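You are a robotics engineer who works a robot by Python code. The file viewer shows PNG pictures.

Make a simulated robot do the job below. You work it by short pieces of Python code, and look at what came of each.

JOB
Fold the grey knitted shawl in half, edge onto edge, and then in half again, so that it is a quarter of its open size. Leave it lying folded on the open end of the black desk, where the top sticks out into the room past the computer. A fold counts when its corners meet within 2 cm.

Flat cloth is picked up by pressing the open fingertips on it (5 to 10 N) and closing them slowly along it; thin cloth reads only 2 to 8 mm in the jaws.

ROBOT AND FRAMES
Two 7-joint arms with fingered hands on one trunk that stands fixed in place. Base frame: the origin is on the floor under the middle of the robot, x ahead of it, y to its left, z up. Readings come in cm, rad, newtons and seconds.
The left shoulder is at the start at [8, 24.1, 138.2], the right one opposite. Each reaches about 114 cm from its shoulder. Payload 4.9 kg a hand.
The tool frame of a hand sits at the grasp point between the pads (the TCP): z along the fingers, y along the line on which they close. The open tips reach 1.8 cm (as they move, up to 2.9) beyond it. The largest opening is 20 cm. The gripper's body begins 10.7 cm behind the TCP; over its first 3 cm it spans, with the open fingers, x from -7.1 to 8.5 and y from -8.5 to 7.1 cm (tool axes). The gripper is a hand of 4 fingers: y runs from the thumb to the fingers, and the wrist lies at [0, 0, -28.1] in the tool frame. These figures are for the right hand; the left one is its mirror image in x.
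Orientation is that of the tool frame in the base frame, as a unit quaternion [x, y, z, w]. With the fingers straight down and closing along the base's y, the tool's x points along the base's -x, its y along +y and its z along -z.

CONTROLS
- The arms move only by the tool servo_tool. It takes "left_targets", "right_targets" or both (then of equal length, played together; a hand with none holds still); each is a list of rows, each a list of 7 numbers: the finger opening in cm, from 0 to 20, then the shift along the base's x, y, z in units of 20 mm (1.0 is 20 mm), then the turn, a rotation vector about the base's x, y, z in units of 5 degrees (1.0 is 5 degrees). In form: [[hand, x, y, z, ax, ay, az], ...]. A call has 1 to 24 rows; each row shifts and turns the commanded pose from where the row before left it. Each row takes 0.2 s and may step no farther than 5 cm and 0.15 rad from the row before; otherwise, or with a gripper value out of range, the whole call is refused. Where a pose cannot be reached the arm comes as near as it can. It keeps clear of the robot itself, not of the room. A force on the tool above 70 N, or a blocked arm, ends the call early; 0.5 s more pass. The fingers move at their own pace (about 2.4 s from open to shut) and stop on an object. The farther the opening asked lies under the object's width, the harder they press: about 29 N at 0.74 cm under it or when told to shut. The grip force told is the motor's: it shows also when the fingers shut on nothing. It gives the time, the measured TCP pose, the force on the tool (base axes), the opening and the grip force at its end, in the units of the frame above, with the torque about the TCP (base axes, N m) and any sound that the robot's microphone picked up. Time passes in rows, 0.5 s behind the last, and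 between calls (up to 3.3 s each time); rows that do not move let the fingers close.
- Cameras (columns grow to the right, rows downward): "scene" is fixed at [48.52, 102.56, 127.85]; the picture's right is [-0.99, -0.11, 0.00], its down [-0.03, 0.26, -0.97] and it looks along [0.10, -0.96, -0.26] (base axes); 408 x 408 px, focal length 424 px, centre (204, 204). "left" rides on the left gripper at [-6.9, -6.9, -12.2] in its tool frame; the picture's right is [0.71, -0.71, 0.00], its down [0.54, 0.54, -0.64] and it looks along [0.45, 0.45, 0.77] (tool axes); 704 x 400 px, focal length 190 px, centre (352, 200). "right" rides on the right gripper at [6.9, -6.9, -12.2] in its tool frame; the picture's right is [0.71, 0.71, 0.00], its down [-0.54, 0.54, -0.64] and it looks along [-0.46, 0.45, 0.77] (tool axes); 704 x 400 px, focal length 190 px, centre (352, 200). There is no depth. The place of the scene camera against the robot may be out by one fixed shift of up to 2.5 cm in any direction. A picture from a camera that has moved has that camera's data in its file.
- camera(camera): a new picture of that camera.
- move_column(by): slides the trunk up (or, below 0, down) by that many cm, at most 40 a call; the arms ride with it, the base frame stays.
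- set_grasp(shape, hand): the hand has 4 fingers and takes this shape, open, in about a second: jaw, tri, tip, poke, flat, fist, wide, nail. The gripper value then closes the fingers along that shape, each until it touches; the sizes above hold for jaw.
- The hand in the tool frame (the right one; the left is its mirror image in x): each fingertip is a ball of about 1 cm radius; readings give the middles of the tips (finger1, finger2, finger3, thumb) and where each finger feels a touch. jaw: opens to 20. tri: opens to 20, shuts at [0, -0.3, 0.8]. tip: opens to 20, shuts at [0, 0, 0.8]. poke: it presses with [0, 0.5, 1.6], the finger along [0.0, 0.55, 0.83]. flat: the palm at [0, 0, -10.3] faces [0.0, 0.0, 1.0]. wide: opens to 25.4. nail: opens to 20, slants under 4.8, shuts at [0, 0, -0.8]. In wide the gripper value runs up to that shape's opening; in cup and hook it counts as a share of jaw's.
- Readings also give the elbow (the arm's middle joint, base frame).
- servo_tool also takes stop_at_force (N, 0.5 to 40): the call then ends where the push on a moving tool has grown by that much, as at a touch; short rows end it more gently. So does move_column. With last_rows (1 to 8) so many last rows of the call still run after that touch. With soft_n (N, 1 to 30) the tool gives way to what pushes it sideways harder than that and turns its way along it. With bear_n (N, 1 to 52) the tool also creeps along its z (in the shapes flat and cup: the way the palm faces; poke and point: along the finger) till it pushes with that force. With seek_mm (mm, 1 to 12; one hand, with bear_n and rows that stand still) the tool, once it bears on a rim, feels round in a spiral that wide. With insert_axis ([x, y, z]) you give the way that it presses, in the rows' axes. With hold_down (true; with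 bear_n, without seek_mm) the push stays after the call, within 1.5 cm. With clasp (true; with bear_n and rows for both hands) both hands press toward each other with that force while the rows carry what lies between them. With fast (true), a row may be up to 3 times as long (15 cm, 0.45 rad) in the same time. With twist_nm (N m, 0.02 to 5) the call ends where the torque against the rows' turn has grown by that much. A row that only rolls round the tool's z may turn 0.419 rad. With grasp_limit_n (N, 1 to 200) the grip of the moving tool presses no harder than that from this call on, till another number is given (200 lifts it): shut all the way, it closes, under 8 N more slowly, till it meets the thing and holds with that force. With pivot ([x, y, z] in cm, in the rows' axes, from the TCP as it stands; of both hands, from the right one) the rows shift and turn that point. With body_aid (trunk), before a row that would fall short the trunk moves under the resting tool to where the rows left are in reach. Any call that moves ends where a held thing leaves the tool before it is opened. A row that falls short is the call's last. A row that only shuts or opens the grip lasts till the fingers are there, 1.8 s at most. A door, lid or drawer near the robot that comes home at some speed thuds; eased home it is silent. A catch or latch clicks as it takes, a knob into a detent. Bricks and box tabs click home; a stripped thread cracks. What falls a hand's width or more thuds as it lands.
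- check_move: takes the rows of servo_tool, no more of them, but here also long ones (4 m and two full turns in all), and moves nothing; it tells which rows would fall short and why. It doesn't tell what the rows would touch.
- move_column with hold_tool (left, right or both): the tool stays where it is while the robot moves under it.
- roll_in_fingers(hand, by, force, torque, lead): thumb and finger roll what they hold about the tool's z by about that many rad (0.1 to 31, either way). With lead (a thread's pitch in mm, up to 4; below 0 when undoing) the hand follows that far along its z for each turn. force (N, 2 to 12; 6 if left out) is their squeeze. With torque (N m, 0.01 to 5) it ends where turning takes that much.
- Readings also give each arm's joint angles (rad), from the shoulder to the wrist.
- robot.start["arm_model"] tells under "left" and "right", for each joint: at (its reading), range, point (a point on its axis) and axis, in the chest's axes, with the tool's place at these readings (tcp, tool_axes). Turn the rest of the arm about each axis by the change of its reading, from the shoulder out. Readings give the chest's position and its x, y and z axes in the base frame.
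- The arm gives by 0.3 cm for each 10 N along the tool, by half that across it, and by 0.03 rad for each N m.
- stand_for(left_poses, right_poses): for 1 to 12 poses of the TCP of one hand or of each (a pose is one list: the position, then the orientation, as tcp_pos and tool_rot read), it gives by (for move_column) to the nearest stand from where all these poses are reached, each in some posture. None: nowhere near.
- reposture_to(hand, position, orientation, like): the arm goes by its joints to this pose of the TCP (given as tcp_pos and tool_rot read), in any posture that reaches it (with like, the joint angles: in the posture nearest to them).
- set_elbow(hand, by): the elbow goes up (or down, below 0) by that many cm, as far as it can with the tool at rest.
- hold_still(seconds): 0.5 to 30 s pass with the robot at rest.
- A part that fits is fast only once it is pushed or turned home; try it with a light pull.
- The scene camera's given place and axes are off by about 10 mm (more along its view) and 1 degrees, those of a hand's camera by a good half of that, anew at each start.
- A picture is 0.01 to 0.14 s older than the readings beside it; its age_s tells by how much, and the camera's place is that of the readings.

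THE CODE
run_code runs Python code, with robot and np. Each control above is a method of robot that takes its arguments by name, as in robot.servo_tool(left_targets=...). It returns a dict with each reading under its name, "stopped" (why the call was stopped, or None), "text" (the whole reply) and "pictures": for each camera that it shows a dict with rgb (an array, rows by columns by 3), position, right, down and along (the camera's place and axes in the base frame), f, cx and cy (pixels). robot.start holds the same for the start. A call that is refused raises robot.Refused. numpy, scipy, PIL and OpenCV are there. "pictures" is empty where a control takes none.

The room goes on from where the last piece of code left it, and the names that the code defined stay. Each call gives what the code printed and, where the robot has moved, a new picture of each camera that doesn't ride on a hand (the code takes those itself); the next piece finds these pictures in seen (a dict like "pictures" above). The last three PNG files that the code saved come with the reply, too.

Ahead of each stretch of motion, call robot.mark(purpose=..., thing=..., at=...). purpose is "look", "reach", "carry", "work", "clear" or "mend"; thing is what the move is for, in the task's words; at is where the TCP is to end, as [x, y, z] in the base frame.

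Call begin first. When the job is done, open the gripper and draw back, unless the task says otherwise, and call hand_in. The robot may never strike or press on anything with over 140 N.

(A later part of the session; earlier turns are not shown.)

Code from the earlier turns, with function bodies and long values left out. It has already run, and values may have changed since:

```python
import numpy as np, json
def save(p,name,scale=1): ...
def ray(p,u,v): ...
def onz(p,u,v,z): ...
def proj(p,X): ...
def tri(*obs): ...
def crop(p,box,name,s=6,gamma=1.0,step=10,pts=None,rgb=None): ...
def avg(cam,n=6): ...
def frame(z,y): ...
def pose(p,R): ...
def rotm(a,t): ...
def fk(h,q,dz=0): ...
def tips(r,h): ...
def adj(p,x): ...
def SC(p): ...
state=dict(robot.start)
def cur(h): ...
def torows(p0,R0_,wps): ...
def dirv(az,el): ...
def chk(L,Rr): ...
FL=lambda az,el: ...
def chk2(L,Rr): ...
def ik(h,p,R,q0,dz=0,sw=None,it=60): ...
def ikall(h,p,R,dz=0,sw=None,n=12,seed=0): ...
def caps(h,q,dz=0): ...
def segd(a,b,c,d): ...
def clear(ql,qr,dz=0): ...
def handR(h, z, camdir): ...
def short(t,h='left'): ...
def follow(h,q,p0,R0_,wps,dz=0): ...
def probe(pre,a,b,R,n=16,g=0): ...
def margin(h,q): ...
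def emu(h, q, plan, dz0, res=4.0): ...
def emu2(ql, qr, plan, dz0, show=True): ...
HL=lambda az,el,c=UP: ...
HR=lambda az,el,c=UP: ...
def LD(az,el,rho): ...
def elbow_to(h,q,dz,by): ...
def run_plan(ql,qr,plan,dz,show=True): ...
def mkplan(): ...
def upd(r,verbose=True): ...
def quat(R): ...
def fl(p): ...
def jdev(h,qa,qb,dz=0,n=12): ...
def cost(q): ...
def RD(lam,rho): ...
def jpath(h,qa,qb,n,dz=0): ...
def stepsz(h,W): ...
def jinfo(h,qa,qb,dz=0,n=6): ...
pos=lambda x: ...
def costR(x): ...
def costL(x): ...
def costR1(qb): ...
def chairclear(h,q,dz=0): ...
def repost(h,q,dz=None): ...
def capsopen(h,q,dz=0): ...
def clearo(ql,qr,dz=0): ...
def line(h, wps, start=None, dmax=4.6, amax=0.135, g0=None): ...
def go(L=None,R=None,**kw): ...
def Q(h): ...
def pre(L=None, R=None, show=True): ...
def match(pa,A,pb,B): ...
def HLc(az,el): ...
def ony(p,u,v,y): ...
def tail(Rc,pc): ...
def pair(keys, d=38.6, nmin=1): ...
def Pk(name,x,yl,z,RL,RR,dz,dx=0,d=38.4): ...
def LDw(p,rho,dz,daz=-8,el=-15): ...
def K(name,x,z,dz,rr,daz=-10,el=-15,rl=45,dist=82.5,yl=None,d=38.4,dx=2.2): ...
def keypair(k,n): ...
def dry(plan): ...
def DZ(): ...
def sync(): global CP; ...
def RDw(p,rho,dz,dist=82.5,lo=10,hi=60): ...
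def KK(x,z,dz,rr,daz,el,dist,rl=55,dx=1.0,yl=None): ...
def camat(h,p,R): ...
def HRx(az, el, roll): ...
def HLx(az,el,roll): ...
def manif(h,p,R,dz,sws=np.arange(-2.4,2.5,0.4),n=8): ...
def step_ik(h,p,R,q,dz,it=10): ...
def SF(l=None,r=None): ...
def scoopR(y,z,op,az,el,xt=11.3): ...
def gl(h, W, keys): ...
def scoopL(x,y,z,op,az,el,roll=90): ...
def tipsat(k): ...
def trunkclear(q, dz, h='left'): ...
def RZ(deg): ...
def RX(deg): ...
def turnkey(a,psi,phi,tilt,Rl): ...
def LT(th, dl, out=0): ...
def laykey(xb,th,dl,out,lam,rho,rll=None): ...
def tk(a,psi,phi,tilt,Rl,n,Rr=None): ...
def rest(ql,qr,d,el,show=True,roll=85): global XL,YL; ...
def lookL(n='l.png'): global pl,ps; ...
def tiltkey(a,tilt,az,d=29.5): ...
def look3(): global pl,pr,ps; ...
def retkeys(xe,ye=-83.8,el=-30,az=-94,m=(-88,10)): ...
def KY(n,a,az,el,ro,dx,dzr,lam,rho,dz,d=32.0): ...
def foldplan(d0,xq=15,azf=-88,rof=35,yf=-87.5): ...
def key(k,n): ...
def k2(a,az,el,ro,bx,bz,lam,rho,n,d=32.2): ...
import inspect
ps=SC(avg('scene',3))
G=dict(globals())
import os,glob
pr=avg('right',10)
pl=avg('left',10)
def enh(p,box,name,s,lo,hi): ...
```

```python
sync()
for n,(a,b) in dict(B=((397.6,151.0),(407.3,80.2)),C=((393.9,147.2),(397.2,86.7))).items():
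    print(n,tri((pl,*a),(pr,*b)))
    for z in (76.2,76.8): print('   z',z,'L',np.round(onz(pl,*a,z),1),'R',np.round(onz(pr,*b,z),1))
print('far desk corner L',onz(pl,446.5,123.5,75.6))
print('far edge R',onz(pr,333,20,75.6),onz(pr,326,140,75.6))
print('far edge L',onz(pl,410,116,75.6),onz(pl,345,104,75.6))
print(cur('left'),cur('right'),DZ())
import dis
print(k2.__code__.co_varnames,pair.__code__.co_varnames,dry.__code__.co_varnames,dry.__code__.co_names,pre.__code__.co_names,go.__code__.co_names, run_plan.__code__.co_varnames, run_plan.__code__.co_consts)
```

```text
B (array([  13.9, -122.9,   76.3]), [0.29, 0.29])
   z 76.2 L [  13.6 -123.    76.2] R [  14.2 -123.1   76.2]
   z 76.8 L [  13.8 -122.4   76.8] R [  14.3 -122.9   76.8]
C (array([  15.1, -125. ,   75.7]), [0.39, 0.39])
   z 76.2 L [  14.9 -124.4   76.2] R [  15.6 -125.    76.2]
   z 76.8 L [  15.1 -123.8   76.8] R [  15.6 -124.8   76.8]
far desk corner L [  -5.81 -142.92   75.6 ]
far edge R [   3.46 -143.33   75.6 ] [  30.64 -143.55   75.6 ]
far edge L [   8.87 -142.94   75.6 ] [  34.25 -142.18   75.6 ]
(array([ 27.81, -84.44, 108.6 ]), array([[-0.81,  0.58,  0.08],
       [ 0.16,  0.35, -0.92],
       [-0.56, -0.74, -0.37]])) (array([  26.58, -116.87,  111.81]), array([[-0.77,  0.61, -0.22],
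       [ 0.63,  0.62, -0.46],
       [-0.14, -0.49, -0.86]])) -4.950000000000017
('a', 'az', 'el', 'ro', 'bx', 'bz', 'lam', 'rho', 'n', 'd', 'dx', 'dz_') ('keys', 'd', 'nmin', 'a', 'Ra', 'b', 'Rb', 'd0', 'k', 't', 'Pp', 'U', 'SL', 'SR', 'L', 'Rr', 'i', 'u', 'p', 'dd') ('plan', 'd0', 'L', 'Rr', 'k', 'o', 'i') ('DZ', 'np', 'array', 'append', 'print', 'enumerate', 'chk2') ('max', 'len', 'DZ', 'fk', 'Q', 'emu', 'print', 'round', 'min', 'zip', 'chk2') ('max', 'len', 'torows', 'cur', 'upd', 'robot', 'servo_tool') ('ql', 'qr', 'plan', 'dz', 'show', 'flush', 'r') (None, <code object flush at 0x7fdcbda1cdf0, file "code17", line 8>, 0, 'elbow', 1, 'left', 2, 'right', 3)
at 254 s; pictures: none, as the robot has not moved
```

```python
import dis,io,contextlib
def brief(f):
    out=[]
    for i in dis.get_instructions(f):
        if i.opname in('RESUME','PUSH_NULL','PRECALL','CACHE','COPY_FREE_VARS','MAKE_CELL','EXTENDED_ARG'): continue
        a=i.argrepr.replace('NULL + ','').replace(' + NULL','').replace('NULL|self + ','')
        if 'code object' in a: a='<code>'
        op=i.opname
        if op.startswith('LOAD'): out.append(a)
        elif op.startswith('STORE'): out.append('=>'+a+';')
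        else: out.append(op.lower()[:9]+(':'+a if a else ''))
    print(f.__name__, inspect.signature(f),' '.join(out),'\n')
for f in [k2,run_plan,pre,emu,clear,foldplan,key,KY,RD,HLx]: brief(f)
```

```text
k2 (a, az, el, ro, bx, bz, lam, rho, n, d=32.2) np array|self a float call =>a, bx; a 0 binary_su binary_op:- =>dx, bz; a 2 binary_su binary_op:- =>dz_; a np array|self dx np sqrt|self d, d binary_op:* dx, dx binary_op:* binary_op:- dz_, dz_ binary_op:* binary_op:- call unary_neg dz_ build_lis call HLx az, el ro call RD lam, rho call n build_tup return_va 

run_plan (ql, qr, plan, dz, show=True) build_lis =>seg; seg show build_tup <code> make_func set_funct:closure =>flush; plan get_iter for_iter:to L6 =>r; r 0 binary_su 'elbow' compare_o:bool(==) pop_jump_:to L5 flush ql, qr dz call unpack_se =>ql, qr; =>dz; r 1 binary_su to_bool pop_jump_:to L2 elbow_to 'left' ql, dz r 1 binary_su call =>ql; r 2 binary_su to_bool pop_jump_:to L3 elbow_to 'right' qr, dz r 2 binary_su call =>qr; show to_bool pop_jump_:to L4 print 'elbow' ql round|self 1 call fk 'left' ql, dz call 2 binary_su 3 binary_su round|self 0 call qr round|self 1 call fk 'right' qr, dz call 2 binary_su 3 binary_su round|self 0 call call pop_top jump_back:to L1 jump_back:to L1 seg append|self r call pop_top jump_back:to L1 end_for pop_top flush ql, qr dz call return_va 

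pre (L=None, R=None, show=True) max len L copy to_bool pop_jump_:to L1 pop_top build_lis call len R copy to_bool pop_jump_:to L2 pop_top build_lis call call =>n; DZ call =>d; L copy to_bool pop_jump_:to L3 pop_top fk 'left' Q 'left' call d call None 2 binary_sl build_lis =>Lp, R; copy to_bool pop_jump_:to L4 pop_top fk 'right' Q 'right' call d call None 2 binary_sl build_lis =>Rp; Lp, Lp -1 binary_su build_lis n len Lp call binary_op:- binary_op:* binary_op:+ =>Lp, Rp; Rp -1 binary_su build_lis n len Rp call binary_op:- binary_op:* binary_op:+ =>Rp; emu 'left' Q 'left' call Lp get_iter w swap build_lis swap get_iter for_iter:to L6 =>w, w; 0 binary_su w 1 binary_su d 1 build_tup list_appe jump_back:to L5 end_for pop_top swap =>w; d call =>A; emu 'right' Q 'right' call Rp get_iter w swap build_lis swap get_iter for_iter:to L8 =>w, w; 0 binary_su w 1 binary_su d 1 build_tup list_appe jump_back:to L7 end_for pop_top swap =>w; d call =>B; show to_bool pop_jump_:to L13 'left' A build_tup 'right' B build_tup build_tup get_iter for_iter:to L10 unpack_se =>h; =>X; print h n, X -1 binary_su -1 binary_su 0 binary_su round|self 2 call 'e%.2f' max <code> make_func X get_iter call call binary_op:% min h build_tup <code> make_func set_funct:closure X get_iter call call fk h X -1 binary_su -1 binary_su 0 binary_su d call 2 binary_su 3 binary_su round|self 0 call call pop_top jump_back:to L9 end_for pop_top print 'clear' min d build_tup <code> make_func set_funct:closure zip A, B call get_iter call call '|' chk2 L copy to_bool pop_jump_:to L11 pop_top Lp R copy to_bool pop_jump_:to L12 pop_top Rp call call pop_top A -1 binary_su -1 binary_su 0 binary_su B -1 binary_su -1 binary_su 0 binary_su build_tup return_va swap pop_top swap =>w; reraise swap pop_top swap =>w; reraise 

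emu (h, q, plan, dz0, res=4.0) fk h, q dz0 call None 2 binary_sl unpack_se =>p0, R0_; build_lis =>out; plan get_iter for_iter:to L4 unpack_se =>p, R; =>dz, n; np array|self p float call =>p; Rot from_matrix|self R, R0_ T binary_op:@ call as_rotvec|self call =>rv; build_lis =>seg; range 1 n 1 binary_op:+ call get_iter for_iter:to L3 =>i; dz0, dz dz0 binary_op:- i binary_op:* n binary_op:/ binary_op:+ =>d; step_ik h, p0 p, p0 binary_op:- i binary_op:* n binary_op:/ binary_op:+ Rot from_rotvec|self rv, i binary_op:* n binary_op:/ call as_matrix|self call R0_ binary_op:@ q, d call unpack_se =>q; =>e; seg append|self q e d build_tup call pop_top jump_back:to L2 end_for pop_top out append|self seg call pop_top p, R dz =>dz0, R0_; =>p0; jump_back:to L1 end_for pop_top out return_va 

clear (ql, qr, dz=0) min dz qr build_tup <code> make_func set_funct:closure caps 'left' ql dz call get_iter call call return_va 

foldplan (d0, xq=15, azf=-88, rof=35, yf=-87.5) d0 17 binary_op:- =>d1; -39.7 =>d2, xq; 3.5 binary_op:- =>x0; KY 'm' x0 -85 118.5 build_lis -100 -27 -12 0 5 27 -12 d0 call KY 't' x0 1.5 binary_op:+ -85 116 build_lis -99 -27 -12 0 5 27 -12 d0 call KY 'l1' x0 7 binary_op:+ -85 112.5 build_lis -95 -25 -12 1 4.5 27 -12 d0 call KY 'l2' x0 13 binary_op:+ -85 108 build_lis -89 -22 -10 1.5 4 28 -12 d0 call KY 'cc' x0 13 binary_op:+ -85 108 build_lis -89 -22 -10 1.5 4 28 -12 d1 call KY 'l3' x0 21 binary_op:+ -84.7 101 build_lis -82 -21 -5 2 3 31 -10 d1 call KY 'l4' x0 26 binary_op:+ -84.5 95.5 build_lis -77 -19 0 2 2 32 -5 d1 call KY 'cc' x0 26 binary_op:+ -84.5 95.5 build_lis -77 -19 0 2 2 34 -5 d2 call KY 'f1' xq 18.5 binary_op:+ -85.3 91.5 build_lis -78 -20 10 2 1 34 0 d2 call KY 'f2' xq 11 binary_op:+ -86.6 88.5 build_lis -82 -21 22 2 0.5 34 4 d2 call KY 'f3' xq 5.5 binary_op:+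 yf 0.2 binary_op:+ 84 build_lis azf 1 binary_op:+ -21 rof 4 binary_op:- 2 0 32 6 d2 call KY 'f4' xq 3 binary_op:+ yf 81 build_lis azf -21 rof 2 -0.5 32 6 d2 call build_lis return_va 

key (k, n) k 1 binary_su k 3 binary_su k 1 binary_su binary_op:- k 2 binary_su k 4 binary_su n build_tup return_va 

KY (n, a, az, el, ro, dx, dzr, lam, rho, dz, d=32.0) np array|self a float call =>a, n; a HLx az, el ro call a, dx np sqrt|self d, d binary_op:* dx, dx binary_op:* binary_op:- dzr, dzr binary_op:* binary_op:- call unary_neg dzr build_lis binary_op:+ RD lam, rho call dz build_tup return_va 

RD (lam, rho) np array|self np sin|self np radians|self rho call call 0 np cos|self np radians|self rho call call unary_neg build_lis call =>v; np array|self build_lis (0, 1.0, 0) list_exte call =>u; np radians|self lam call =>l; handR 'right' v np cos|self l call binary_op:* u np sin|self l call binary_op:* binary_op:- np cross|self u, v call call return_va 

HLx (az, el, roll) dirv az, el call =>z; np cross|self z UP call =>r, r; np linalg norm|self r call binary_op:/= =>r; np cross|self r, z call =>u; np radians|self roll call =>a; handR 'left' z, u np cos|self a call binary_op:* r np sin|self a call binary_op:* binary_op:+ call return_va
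at 254 s; pictures: none, as the robot has not moved
```

```python
d0=DZ(); d1=d0-17; d2=-39.6
plan=[KY('cc',[27.81,-84.44,108.6],-85,-22,-8,-1.23,3.21,28,-14,d1,d=32.6),
KY('l3',[36,-84.8,102.3],-80,-21,-5,-0.8,2.6,31,-10,d1),
KY('l4',[42,-85,96.5],-74,-19,0,0,2,35,-5,d1),
KY('cc',[42,-85,96.5],-74,-19,0,0,2,37,-5,d2),
KY('f1',[33.5,-85.5,92],-78,-20,10,1,1,35,0,d2),
KY('f2',[26,-86.3,88.5],-82,-21,22,1,0.5,34,4,d2),
KY('f3',[20.5,-86.5,84],-85,-21,31,1,0,32,6,d2),
KY('f4',[18,-86.5,81],-86,-21,35,0.5,-0.5,32,6,d2)]
run_plan(Q('left'),Q('right'),plan,d0)
```

```text
cc      L [-1.1  1.5 -1.1  0.7  0.8 -0.6  2.8] e0.0 (0.12, 7) [ 26. -18. 112.] | R [ 1.5  2.  -2.1  0.5  1.7 -1.3 -1.8] e0.0 (0.21, 2) [ 15. -67. 130.] 3.6 ('fo', 'up')
l3      L [-1.1  1.4 -1.1  0.5  0.9 -0.5  2.7] e0.0 (0.19, 7) [ 25. -18. 111.] | R [ 1.4  1.9 -2.1  0.6  1.7 -1.2 -1.7] e0.0 (0.23, 2) [ 17. -67. 127.] 5.3 ('up', 'sh')
l4      L [-1.1  1.4 -1.4  0.2  1.  -0.3  2.8] e1.3 (0.16, 4) [ 23. -19. 110.] | R [ 1.4  1.8 -2.1  0.6  1.7 -1.1 -1.5] e0.0 (0.3, 2) [ 20. -67. 124.] 1.3 ('up', 'sh')
cc      L [-1.1  1.7 -1.7  0.3  1.4 -0.4  2.7] e1.8 (0.22, 4) [ 24. -18. 101.] | R [ 1.2  1.9 -2.1  0.2  1.7 -1.3 -1.8] e0.1 (0.16, 4) [ 27. -64. 110.] -0.4 ('fo', 'up')
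f1      L [-1.1  1.7 -1.8  0.5  1.3 -0.4  2.8] e0.2 (0.16, 4) [ 24. -18. 101.] | R [ 1.6  2.  -2.   0.8  1.8 -1.1 -1.6] e0.0 (0.19, 2) [ 12. -67. 113.] 0.2 ('up', 'sh')
f2      L [-1.1  1.7 -1.9  0.6  1.2 -0.4  2.7] e0.1 (0.23, 7) [ 23. -19. 101.] | R [ 1.8  2.  -2.   0.9  1.8 -1.  -1.6] e0.0 (0.11, 1) [  4. -67. 113.] 2.4 ('fo', 'sh')
f3      L [-1.2  1.6 -1.9  0.6  1.  -0.3  2.7] e0.0 (0.26, 7) [ 22. -19.  99.] | R [ 1.8  1.9 -2.1  1.   1.9 -0.9 -1.7] e0.0 (0.03, 1) [  0. -67. 112.] 0.7 ('fo', 'sh')
f4      L [-1.2  1.6 -2.   0.6  0.9 -0.3  2.8] e0.0 (0.21, 7) [ 21. -20.  98.] | R [ 1.8  2.  -2.3  1.   2.1 -0.8 -1.7] e0.0 (0.03, 1) [  0. -66. 113.] -0.3 ('fo', 'sh')
at 254 s; pictures: none, as the robot has not moved
```

```python
plan=[KY('cc',[27.81,-84.44,108.6],-85,-22,-8,-1.23,3.21,28,-14,d1,d=32.6),
KY('l3',[35.5,-84.7,102.5],-81,-21,-5,-0.6,2.6,31,-10,d1),
KY('l4',[39.5,-84.3,96.5],-76,-19,0,0.3,2,35,-5,d1),
KY('cc',[39.5,-84.3,96.5],-76,-19,0,0.3,2,35,-5,d2),
KY('f1',[33.5,-85.3,92],-79,-20,10,1,1,35,0,d2),
KY('f2',[26,-86.3,88.5],-84,-21,22,1,0.5,34,4,d2),
KY('f3',[20.5,-86.5,84],-88,-21,31,1,0,32,6,d2),
KY('f4',[18,-86.5,81],-90,-21,35,0.5,-0.5,32,6,d2)]
run_plan(Q('left'),Q('right'),plan,d0)
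plan=[KY('cc',[27.81,-84.44,108.6],-85,-22,-8,-1.23,3.21,28,-14,d0-22,d=32.6),
KY('l3',[35.5,-84.7,102.5],-81,-21,-5,-0.6,2.6,31,-10,d0-22),
KY('l4',[39.5,-84.3,96.5],-76,-19,0,0.3,2,35,-5,d0-22),
KY('l4',[35.5,-84.8,93.5],-78,-19,6,0.8,1.3,35,-2,d0-22),
KY('cc',[35.5,-84.8,93.5],-78,-19,6,0.8,1.3,35,-2,d2),
KY('f2',[26,-86.3,88.5],-84,-21,22,1,0.5,34,4,d2),
KY('f3',[20.5,-86.5,84],-88,-21,31,1,0,32,6,d2),
KY('f4',[18,-86.5,81],-92,-21,35,0.5,-0.5,32,6,d2)]
run_plan(Q('left'),Q('right'),plan,d0)
```

```text
cc      L [-1.1  1.5 -1.1  0.7  0.8 -0.6  2.8] e0.0 (0.12, 7) [ 26. -18. 112.] | R [ 1.5  2.  -2.1  0.5  1.7 -1.3 -1.8] e0.0 (0.21, 2) [ 15. -67. 130.] 3.6 ('fo', 'up')
l3      L [-1.1  1.4 -1.1  0.5  0.9 -0.5  2.7] e0.0 (0.2, 7) [ 26. -18. 111.] | R [ 1.5  1.9 -2.1  0.6  1.7 -1.2 -1.7] e0.0 (0.23, 2) [ 17. -67. 128.] 5.9 ('fo', 'up')
l4      L [-1.1  1.4 -1.1  0.3  0.8 -0.3  2.7] e0.0 (0.28, 7) [ 24. -18. 109.] | R [ 1.5  1.9 -2.1  0.8  1.6 -1.1 -1.4] e0.0 (0.28, 2) [ 16. -68. 126.] 4.8 ('up', 'sh')
cc      L [-1.1  1.6 -1.1  0.4  0.9 -0.5  2.6] e0.0 (0.24, 7) [ 25. -18. 100.] | R [ 1.3  2.  -2.1  0.4  1.7 -1.3 -1.7] e0.0 (0.21, 2) [ 21. -65. 113.] 3.0 ('cam', 'fo')
f1      L [-1.1  1.5 -1.2  0.5  0.8 -0.5  2.6] e0.0 (0.39, 7) [ 25. -18.  97.] | R [ 1.6  2.  -2.   0.8  1.8 -1.1 -1.6] e0.0 (0.19, 2) [ 12. -67. 114.] 4.5 ('up', 'sh')
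f2      L [-1.1  1.5 -1.2  0.6  0.8 -0.5  2.4] e0.0 (0.48, 7) [ 23. -19.  95.] | R [ 1.8  2.  -2.   0.9  1.8 -1.  -1.6] e0.0 (0.11, 1) [  4. -67. 113.] 2.8 ('fo', 'sh')
f3      L [-1.2  1.4 -1.3  0.6  0.8 -0.5  2.3] e0.0 (0.56, 4) [ 23. -19.  93.] | R [ 1.8  1.9 -2.1  1.   1.9 -0.9 -1.7] e0.0 (0.03, 1) [  0. -67. 112.] 2.1 ('fo', 'sh')
f4      L [-1.2  1.4 -1.3  0.6  0.8 -0.4  2.2] e0.0 (0.58, 4) [ 22. -19.  92.] | R [ 1.8  2.  -2.3  1.   2.1 -0.8 -1.7] e0.0 (0.03, 1) [  0. -66. 113.] 2.0 ('fo', 'sh')
cc      L [-1.1  1.5 -1.1  0.6  0.9 -0.7  2.8] e0.0 (0.11, 7) [ 26. -18. 110.] | R [ 1.4  1.9 -2.1  0.3  1.8 -1.4 -2. ] e0.0 (0.21, 2) [ 20. -66. 124.] -2.7 ('fo', 'up')
l3      L [-1.1  1.5 -1.1  0.5  0.9 -0.5  2.7] e0.0 (0.24, 7) [ 26. -18. 108.] | R [ 1.4  1.9 -2.1  0.5  1.7 -1.3 -1.7] e0.0 (0.22, 2) [ 19. -66. 124.] 1.3 ('fo', 'up')
l4      L [-1.1  1.4 -1.1  0.4  0.7 -0.4  2.8] e0.0 (0.25, 7) [ 26. -18. 106.] | R [ 1.5  1.9 -2.1  0.7  1.7 -1.1 -1.5] e0.0 (0.25, 2) [ 17. -67. 123.] 5.9 ('up', 'sh')
l4      L [-1.1  1.4 -1.2  0.5  0.7 -0.4  2.8] e0.0 (0.24, 7) [ 25. -18. 104.] | R [ 1.6  1.9 -2.1  0.9  1.7 -1.  -1.4] e0.0 (0.27, 2) [ 12. -68. 122.] 6.2 ('up', 'sh')
cc      L [-1.1  1.5 -1.2  0.5  0.8 -0.5  2.7] e0.0 (0.26, 7) [ 26. -18.  97.] | R [ 1.5  2.  -2.   0.7  1.8 -1.2 -1.6] e0.0 (0.18, 2) [ 14. -66. 114.] 5.6 ('cam', 'fo')
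f2      L [-1.1  1.5 -1.2  0.6  0.9 -0.5  2.4] e0.0 (0.42, 7) [ 23. -19.  95.] | R [ 1.8  2.  -2.   0.9  1.8 -1.  -1.6] e0.0 (0.11, 1) [  4. -67. 113.] 2.8 ('fo', 'sh')
f3      L [-1.2  1.4 -1.3  0.6  0.8 -0.5  2.3] e0.0 (0.56, 4) [ 23. -19.  93.] | R [ 1.8  1.9 -2.1  1.   1.9 -0.9 -1.7] e0.0 (0.03, 1) [  0. -67. 112.] 2.1 ('fo', 'sh')
f4      L [-1.2  1.4 -1.3  0.6  0.9 -0.4  2.1] e0.0 (0.57, 4) [ 22. -19.  92.] | R [ 1.8  2.  -2.3  1.   2.1 -0.8 -1.7] e0.0 (0.03, 1) [  0. -66. 113.] 2.2 ('fo', 'sh')
at 254 s; pictures: none, as the robot has not moved
```

```python
robot.mark(purpose='work',thing='second fold of the grey shawl',at=[39.5,-84.3,96.5])
r=robot.move_column(by=-17,hold_tool='both'); upd(r); sync()
L,Rr=pair([k2([35.5,-84.7,102.5],-81,-21,-5,34.9,105.1,31,-10,6,d=32.2),k2([39.5,-84.3,96.5],-76,-19,0,39.8,98.5,35,-5,5,d=32.2)],d=32.2)
print(len(L)); pre(L,Rr)
for a,b in zip(L,Rr): print(np.round(a[0],1),np.round(b[0],1),round(np.linalg.norm(a[0]-b[0]),2),a[2],b[2])
```

```text
t 257.3 stopped None dz -21.8
  left [27.8, -84.2, 108.77] q [-1.07  1.45 -1.06  0.7   0.78 -0.62  2.82] el [26.28, -16.67, 112.79] w 0.01 gf 15.1 F [-1.0, -3.7, 0.2]
  right [26.76, -116.99, 112.02] q [ 1.5   1.95 -2.09  0.54  1.74 -1.34 -1.85] el [14.57, -66.11, 130.79] w 0.67 gf 14.8 F [0.3, 2.8, -0.4]
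11
left 11 [-1.14  1.38 -1.1   0.32  0.77 -0.31  2.67] e0.05 (0.21, 7) [ 23. -18. 109.]
right 11 [ 1.46  1.85 -2.13  0.76  1.64 -1.05 -1.46] e0.05 (0.23, 2) [ 17. -68. 126.]
clear (np.float64(4.1), 'up', 'sh') | left hand would fall short: row 9, 11 (row 9: the arm would meet the other arm; short by 1.3 cm and 0.017 rad; the last pose is in reach with the trunk moved by -5.0 cm; with body_aid the robot looks for a place from which the rows are in reach)
[ 29.3 -84.4 107.8] [  28.3 -117.   110.9] 32.78 0 0
[ 30.7 -84.5 106.8] [  29.8 -116.9  109.8] 32.58 0 0
[ 32.1 -84.6 105.8] [  31.2 -116.8  108.7] 32.39 0 0
[ 33.3 -84.6 104.7] [  32.5 -116.7  107.5] 32.2 0 0
[ 34.5 -84.7 103.6] [  33.8 -116.8  106.3] 32.2 0 0
[ 35.5 -84.7 102.5] [  34.9 -116.8  105.1] 32.2 0 0
[ 36.4 -84.7 101.4] [  36.  -116.8  103.9] 32.2 0 0
[ 37.3 -84.6 100.2] [  37.  -116.7  102.6] 32.2 0 0
[ 38.1 -84.6  99. ] [  38.  -116.7  101.2] 32.2 0 0
[ 38.9 -84.4  97.8] [  38.9 -116.6   99.9] 32.2 0 0
[ 39.5 -84.3  96.5] [  39.8 -116.4   98.5] 32.2 0 0
at 257 s; pictures: scene
```

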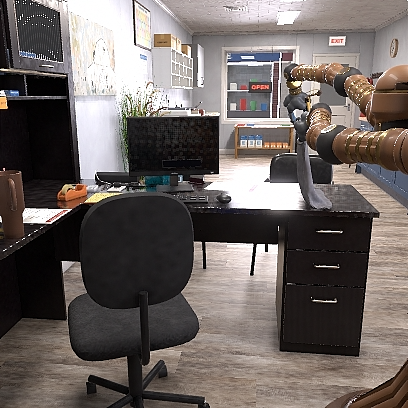

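```python
for l3,l4,az3,az4 in [([35,-84.3,102.5],[38.5,-83.8,96.5],-81,-77),([35,-84.3,102.5],[38.5,-83.8,96.5],-83,-80),([35,-84.3,102.5],[38,-84.2,96.5],-81,-77),([35,-84.3,102.5],[38.5,-83.8,97.5],-79,-74)]:
    L,Rr=pair([k2(l3,az3,-21,-5,l3[0]-0.6,l3[2]+2.6,31,-10,5,d=32.1),k2(l4,az4,-19,0,l4[0]+0.3,l4[2]+2,35,-5,4,d=32.1)],d=32.1)
    print(l4,az4); pre(L,Rr)
```

```text
[38.5, -83.8, 96.5] -77
left 9 [-1.08  1.35 -1.11  0.47  0.65 -0.37  2.8 ] e0.05 (0.2, 7) [ 26. -17. 108.]
right 9 [ 1.5   1.87 -2.14  0.84  1.63 -1.04 -1.42] e0.04 (0.23, 2) [ 15. -68. 127.]
clear (np.float64(4.7), 'fo', 'up') | every row is in reach
[38.5, -83.8, 96.5] -80
left 9 [-1.07  1.35 -1.09  0.46  0.83 -0.34  2.58] e0.05 (0.22, 7) [ 26. -17. 108.]
right 9 [ 1.5   1.87 -2.14  0.84  1.63 -1.04 -1.42] e0.04 (0.23, 2) [ 15. -68. 127.]
clear (np.float64(4.8), 'fo', 'up') | every row is in reach
[38, -84.2, 96.5] -77
left 9 [-1.1   1.36 -1.11  0.43  0.67 -0.35  2.78] e0.05 (0.2, 7) [ 25. -18. 108.]
right 9 [ 1.5   1.86 -2.13  0.82  1.63 -1.04 -1.44] e0.05 (0.23, 2) [ 15. -68. 126.]
clear (np.float64(4.7), 'fo', 'up') | every row is in reach
[38.5, -83.8, 97.5] -74
left 9 [-1.08  1.36 -1.12  0.5   0.5  -0.42  2.97] e0.05 (0.03, 7) [ 26. -17. 108.]
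right 9 [ 1.5   1.88 -2.13  0.83  1.64 -1.05 -1.43] e0.05 (0.23, 2) [ 15. -68. 127.]
clear (np.float64(4.6), 'fo', 'up') | every row is in reach
at 258 s; pictures: scene
```

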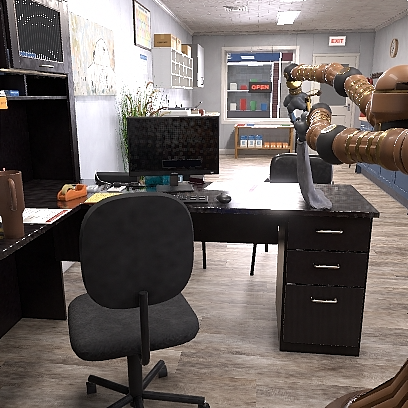

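```python
l3,l4=[35,-84.5,102.5],[38,-84.25,96.5]
L,Rr=pair([k2(l3,-81,-21,-5,l3[0]-0.6,l3[2]+2.6,31,-10,5,d=32.1),k2(l4,-77,-19,0,l4[0]+0.3,l4[2]+2,35,-5,4,d=32.1)],d=32.1)
print(chk2(L,Rr))
robot.mark(purpose='work',thing='second fold of the grey shawl',at=l4)
go(L,Rr)
pl=avg('left',6); pr=avg('right',6); ps=SC(avg('scene',3))
save(pl,'l.png',2); save(pr,'r.png',2); crop(ps,(230,90,408,260),'s.png',s=5)
```

```text
every row is in reach
t 260.4 stopped None dz -22.1
  left [38.1, -84.64, 96.4] q [-1.17  1.38 -1.03  0.3   0.78 -0.3   2.59] el [22.08, -17.99, 109.52] w 0.01 gf 15.1 F [0.6, -1.1, -0.1]
  right [38.15, -116.18, 98.33] q [ 1.52  1.86 -2.12  0.84  1.62 -1.03 -1.43] el [13.86, -67.43, 126.8] w 0.67 gf 15.1 F [-0.3, 0.0, -0.8]
   ["left joints allow a turn about the tool's z of: [5.934, -0.175]", "right joints allow a turn about the tool's z of: [4.363, -1.396]"]
at 261 s; pictures: scene, l.png, r.png, s.png
```

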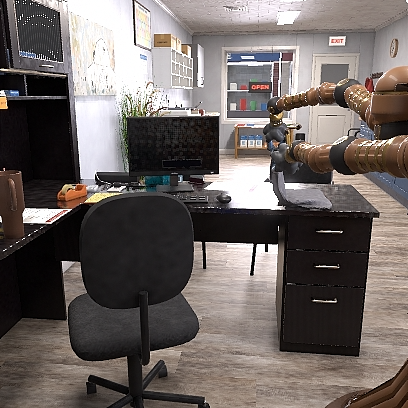

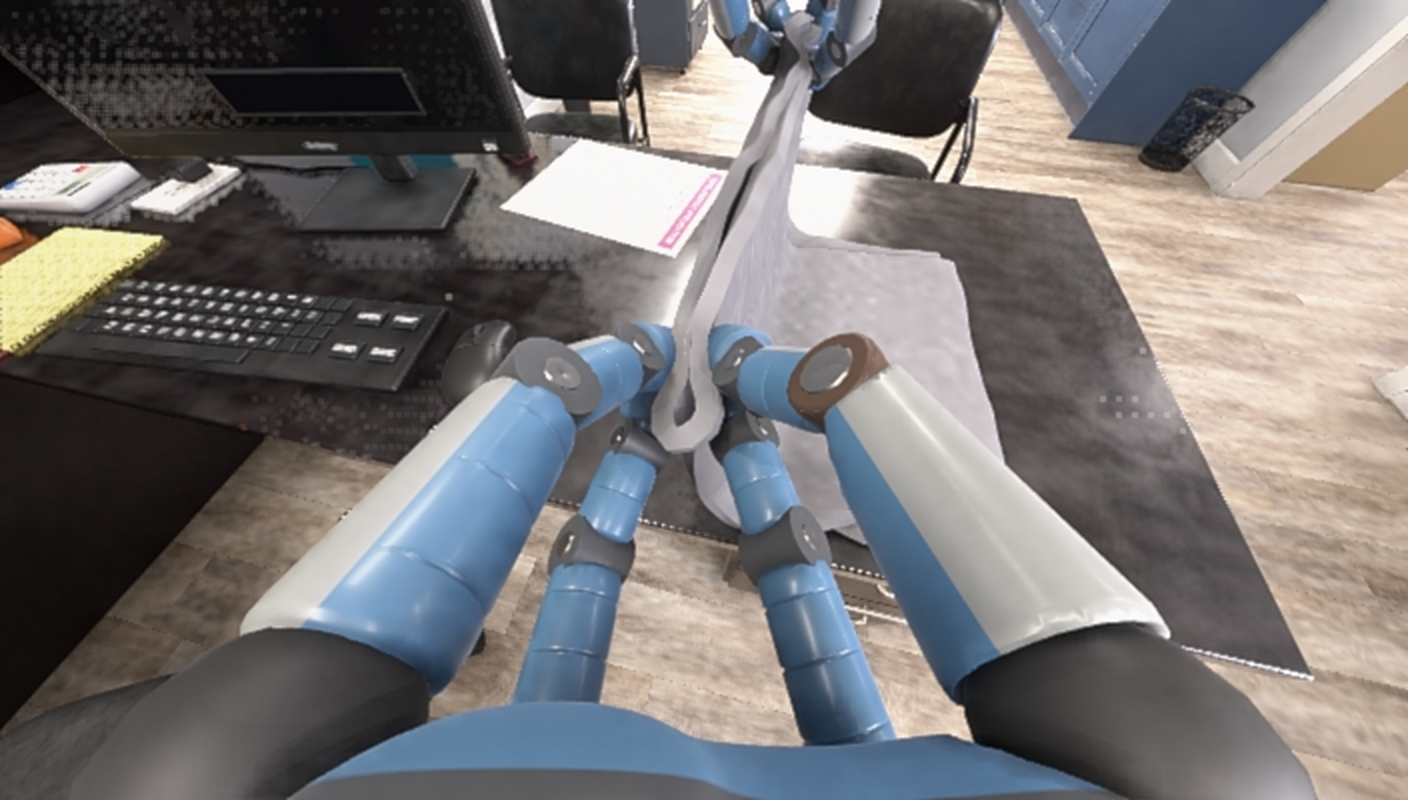

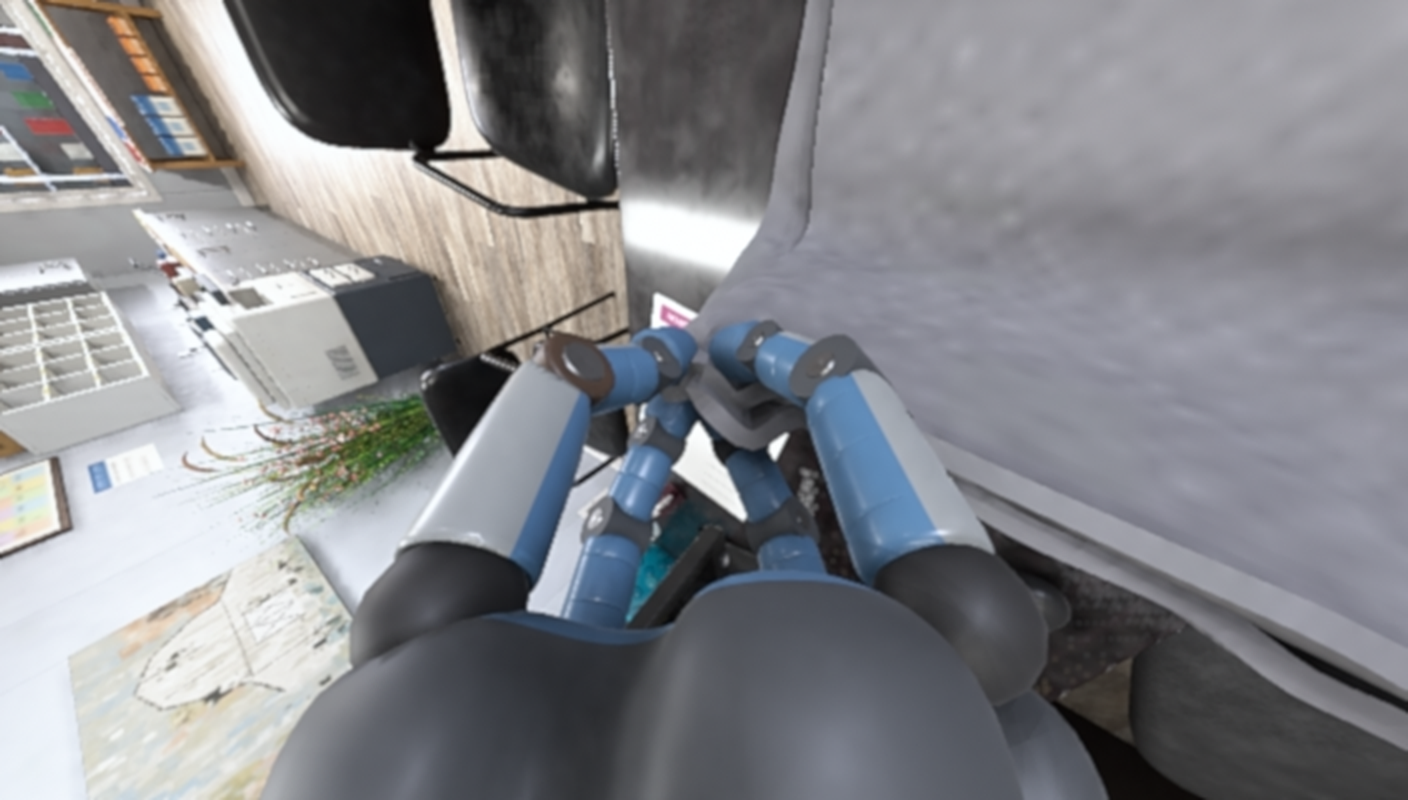

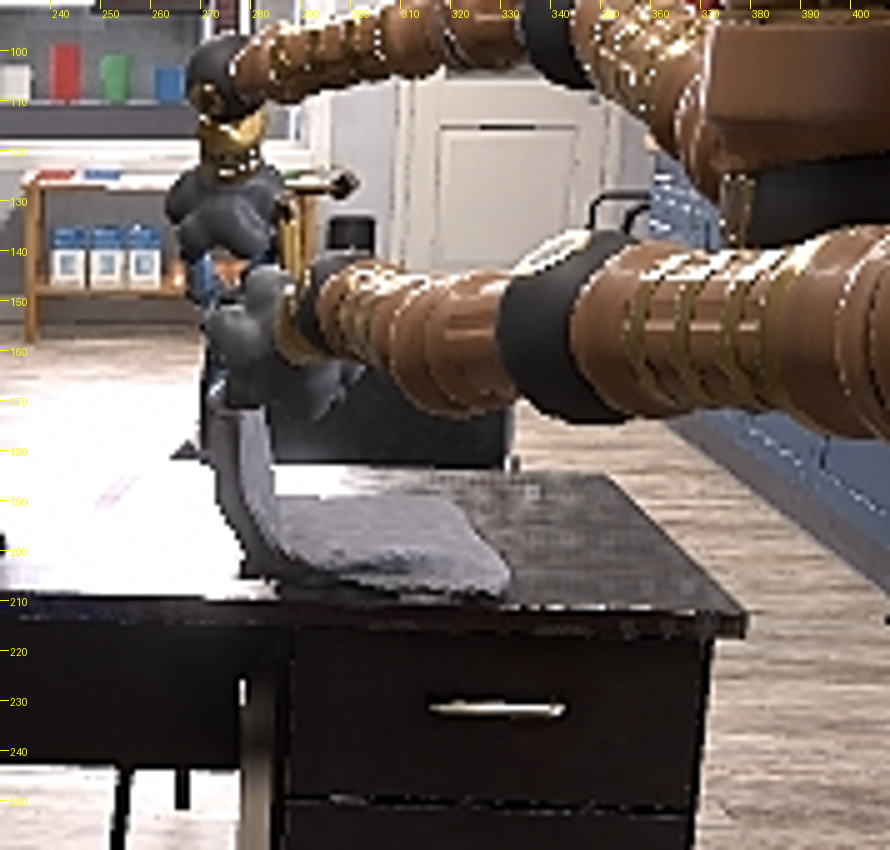

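```python
pl=avg('left',10); pr=avg('right',10); ps=SC(avg('scene',8))
enh(pl,(335,0,520,290),'a.png',4,70,230)
enh(pr,(320,0,470,240),'b.png',5,40,200)
enh(ps,(265,165,340,215),'c.png',14,30,200)
for n,u in dict(B=(476.5,130.5),C=(470,125.8)).items(): print(n,onz(pl,*u,76.8 if n=='B' else 76.2))
for v,a,b in [(3,402,416),(40,396,411),(70,390,407),(95,385,405)]: print(v,np.round(onz(pr,a,v,76.2),1),np.round(onz(pr,b,v,76.8),1))
```

```text
B [  14.28 -122.73   76.8 ]
C [  15.37 -125.14   76.2 ]
3 [  22.7 -124.6   76.2] [  22.9 -122.5   76.8]
40 [  26.5 -124.7   76.2] [  26.5 -122.2   76.8]
70 [  30.1 -125.    76.2] [  29.9 -122.    76.8]
95 [  33.5 -125.3   76.2] [  33.1 -121.6   76.8]
at 261 s; pictures: a.png, b.png, c.png
```

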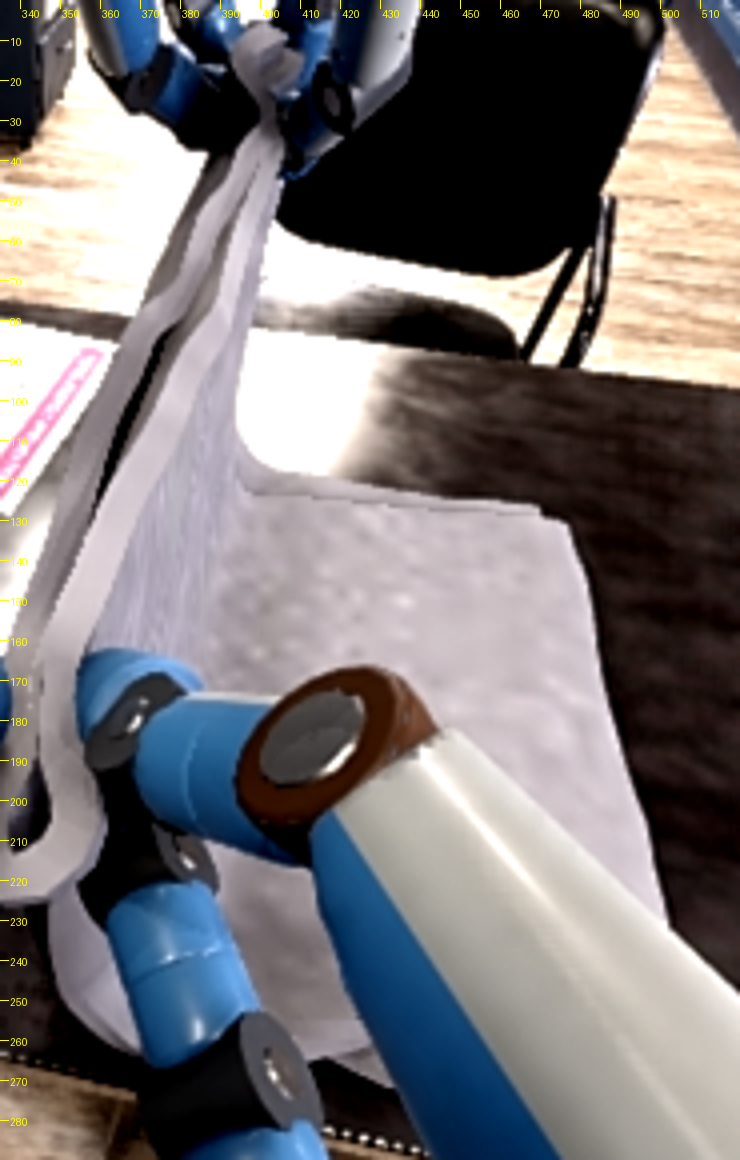

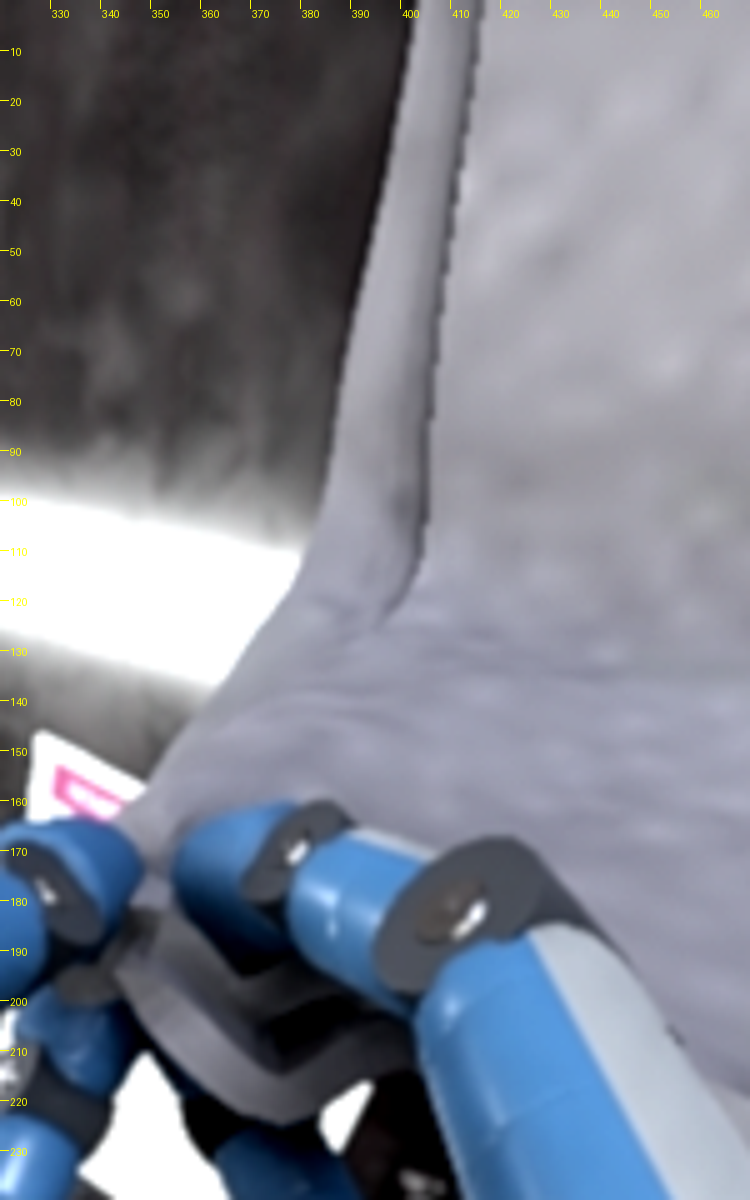

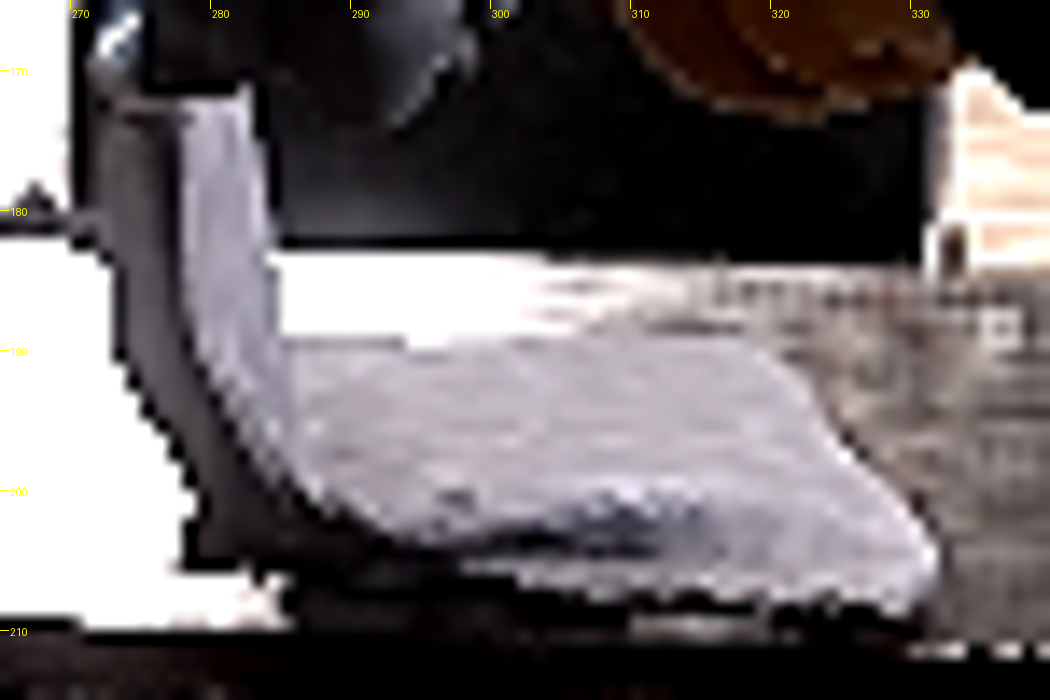

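```python
enh(pr,(170,140,540,330),'a.png',4,0,230)
def tool_pt(h,p,u,v,axis,val):
    P,R=cur(h)
    o=R.T@(np.array(p['position'])-P); d=R.T@ray(p,u,v)
    t=(val-o[axis])/d[axis]; return o+t*d
print(state['right_fingertips'],state['left_fingertips'])
print(ray(pr,352,200))
for n,(u,v) in dict(dist=(380.5,170),mid=(413,181)).items():
    for off in(-0.8,-1.0,-1.3): print('f1',n,off,np.round(tool_pt('right',pr,u,v,1,off),1))
for n,(u,v) in dict(dist=(329,178),mid=(288,182)).items():
    for off in(0.8,1.0,1.3): print('th',n,off,np.round(tool_pt('right',pr,u,v,0,off),1))
```

```text
[[1.68, 0.04, 0.92], [-0.35, 0.79, 0.78], [-1.13, 0.12, 0.87], [0.07, -1.56, 0.93]] [[-1.45, 0.45, 1.06], [-0.53, 1.3, 0.98], [0.89, -0.36, 1.27], [-0.04, -1.07, 0.86]]
[ 0.59 -0.44 -0.68]
f1 dist -0.8 [ 3.4 -0.8 -0.7]
f1 dist -1.0 [ 3.5 -1.  -1.1]
f1 dist -1.3 [ 3.6 -1.3 -1.6]
f1 mid -0.8 [ 5.1 -0.8 -3.8]
f1 mid -1.0 [ 5.1 -1.  -4.1]
f1 mid -1.3 [ 5.2 -1.3 -4.5]
th dist 0.8 [ 0.8 -3.2 -1.5]
th dist 1.0 [ 1.  -3.3 -1.9]
th dist 1.3 [ 1.3 -3.5 -2.4]
th mid 0.8 [ 0.8 -5.5 -4.3]
th mid 1.0 [ 1.  -5.5 -4.6]
th mid 1.3 [ 1.3 -5.6 -5. ]
at 261 s; pictures: a.png
```

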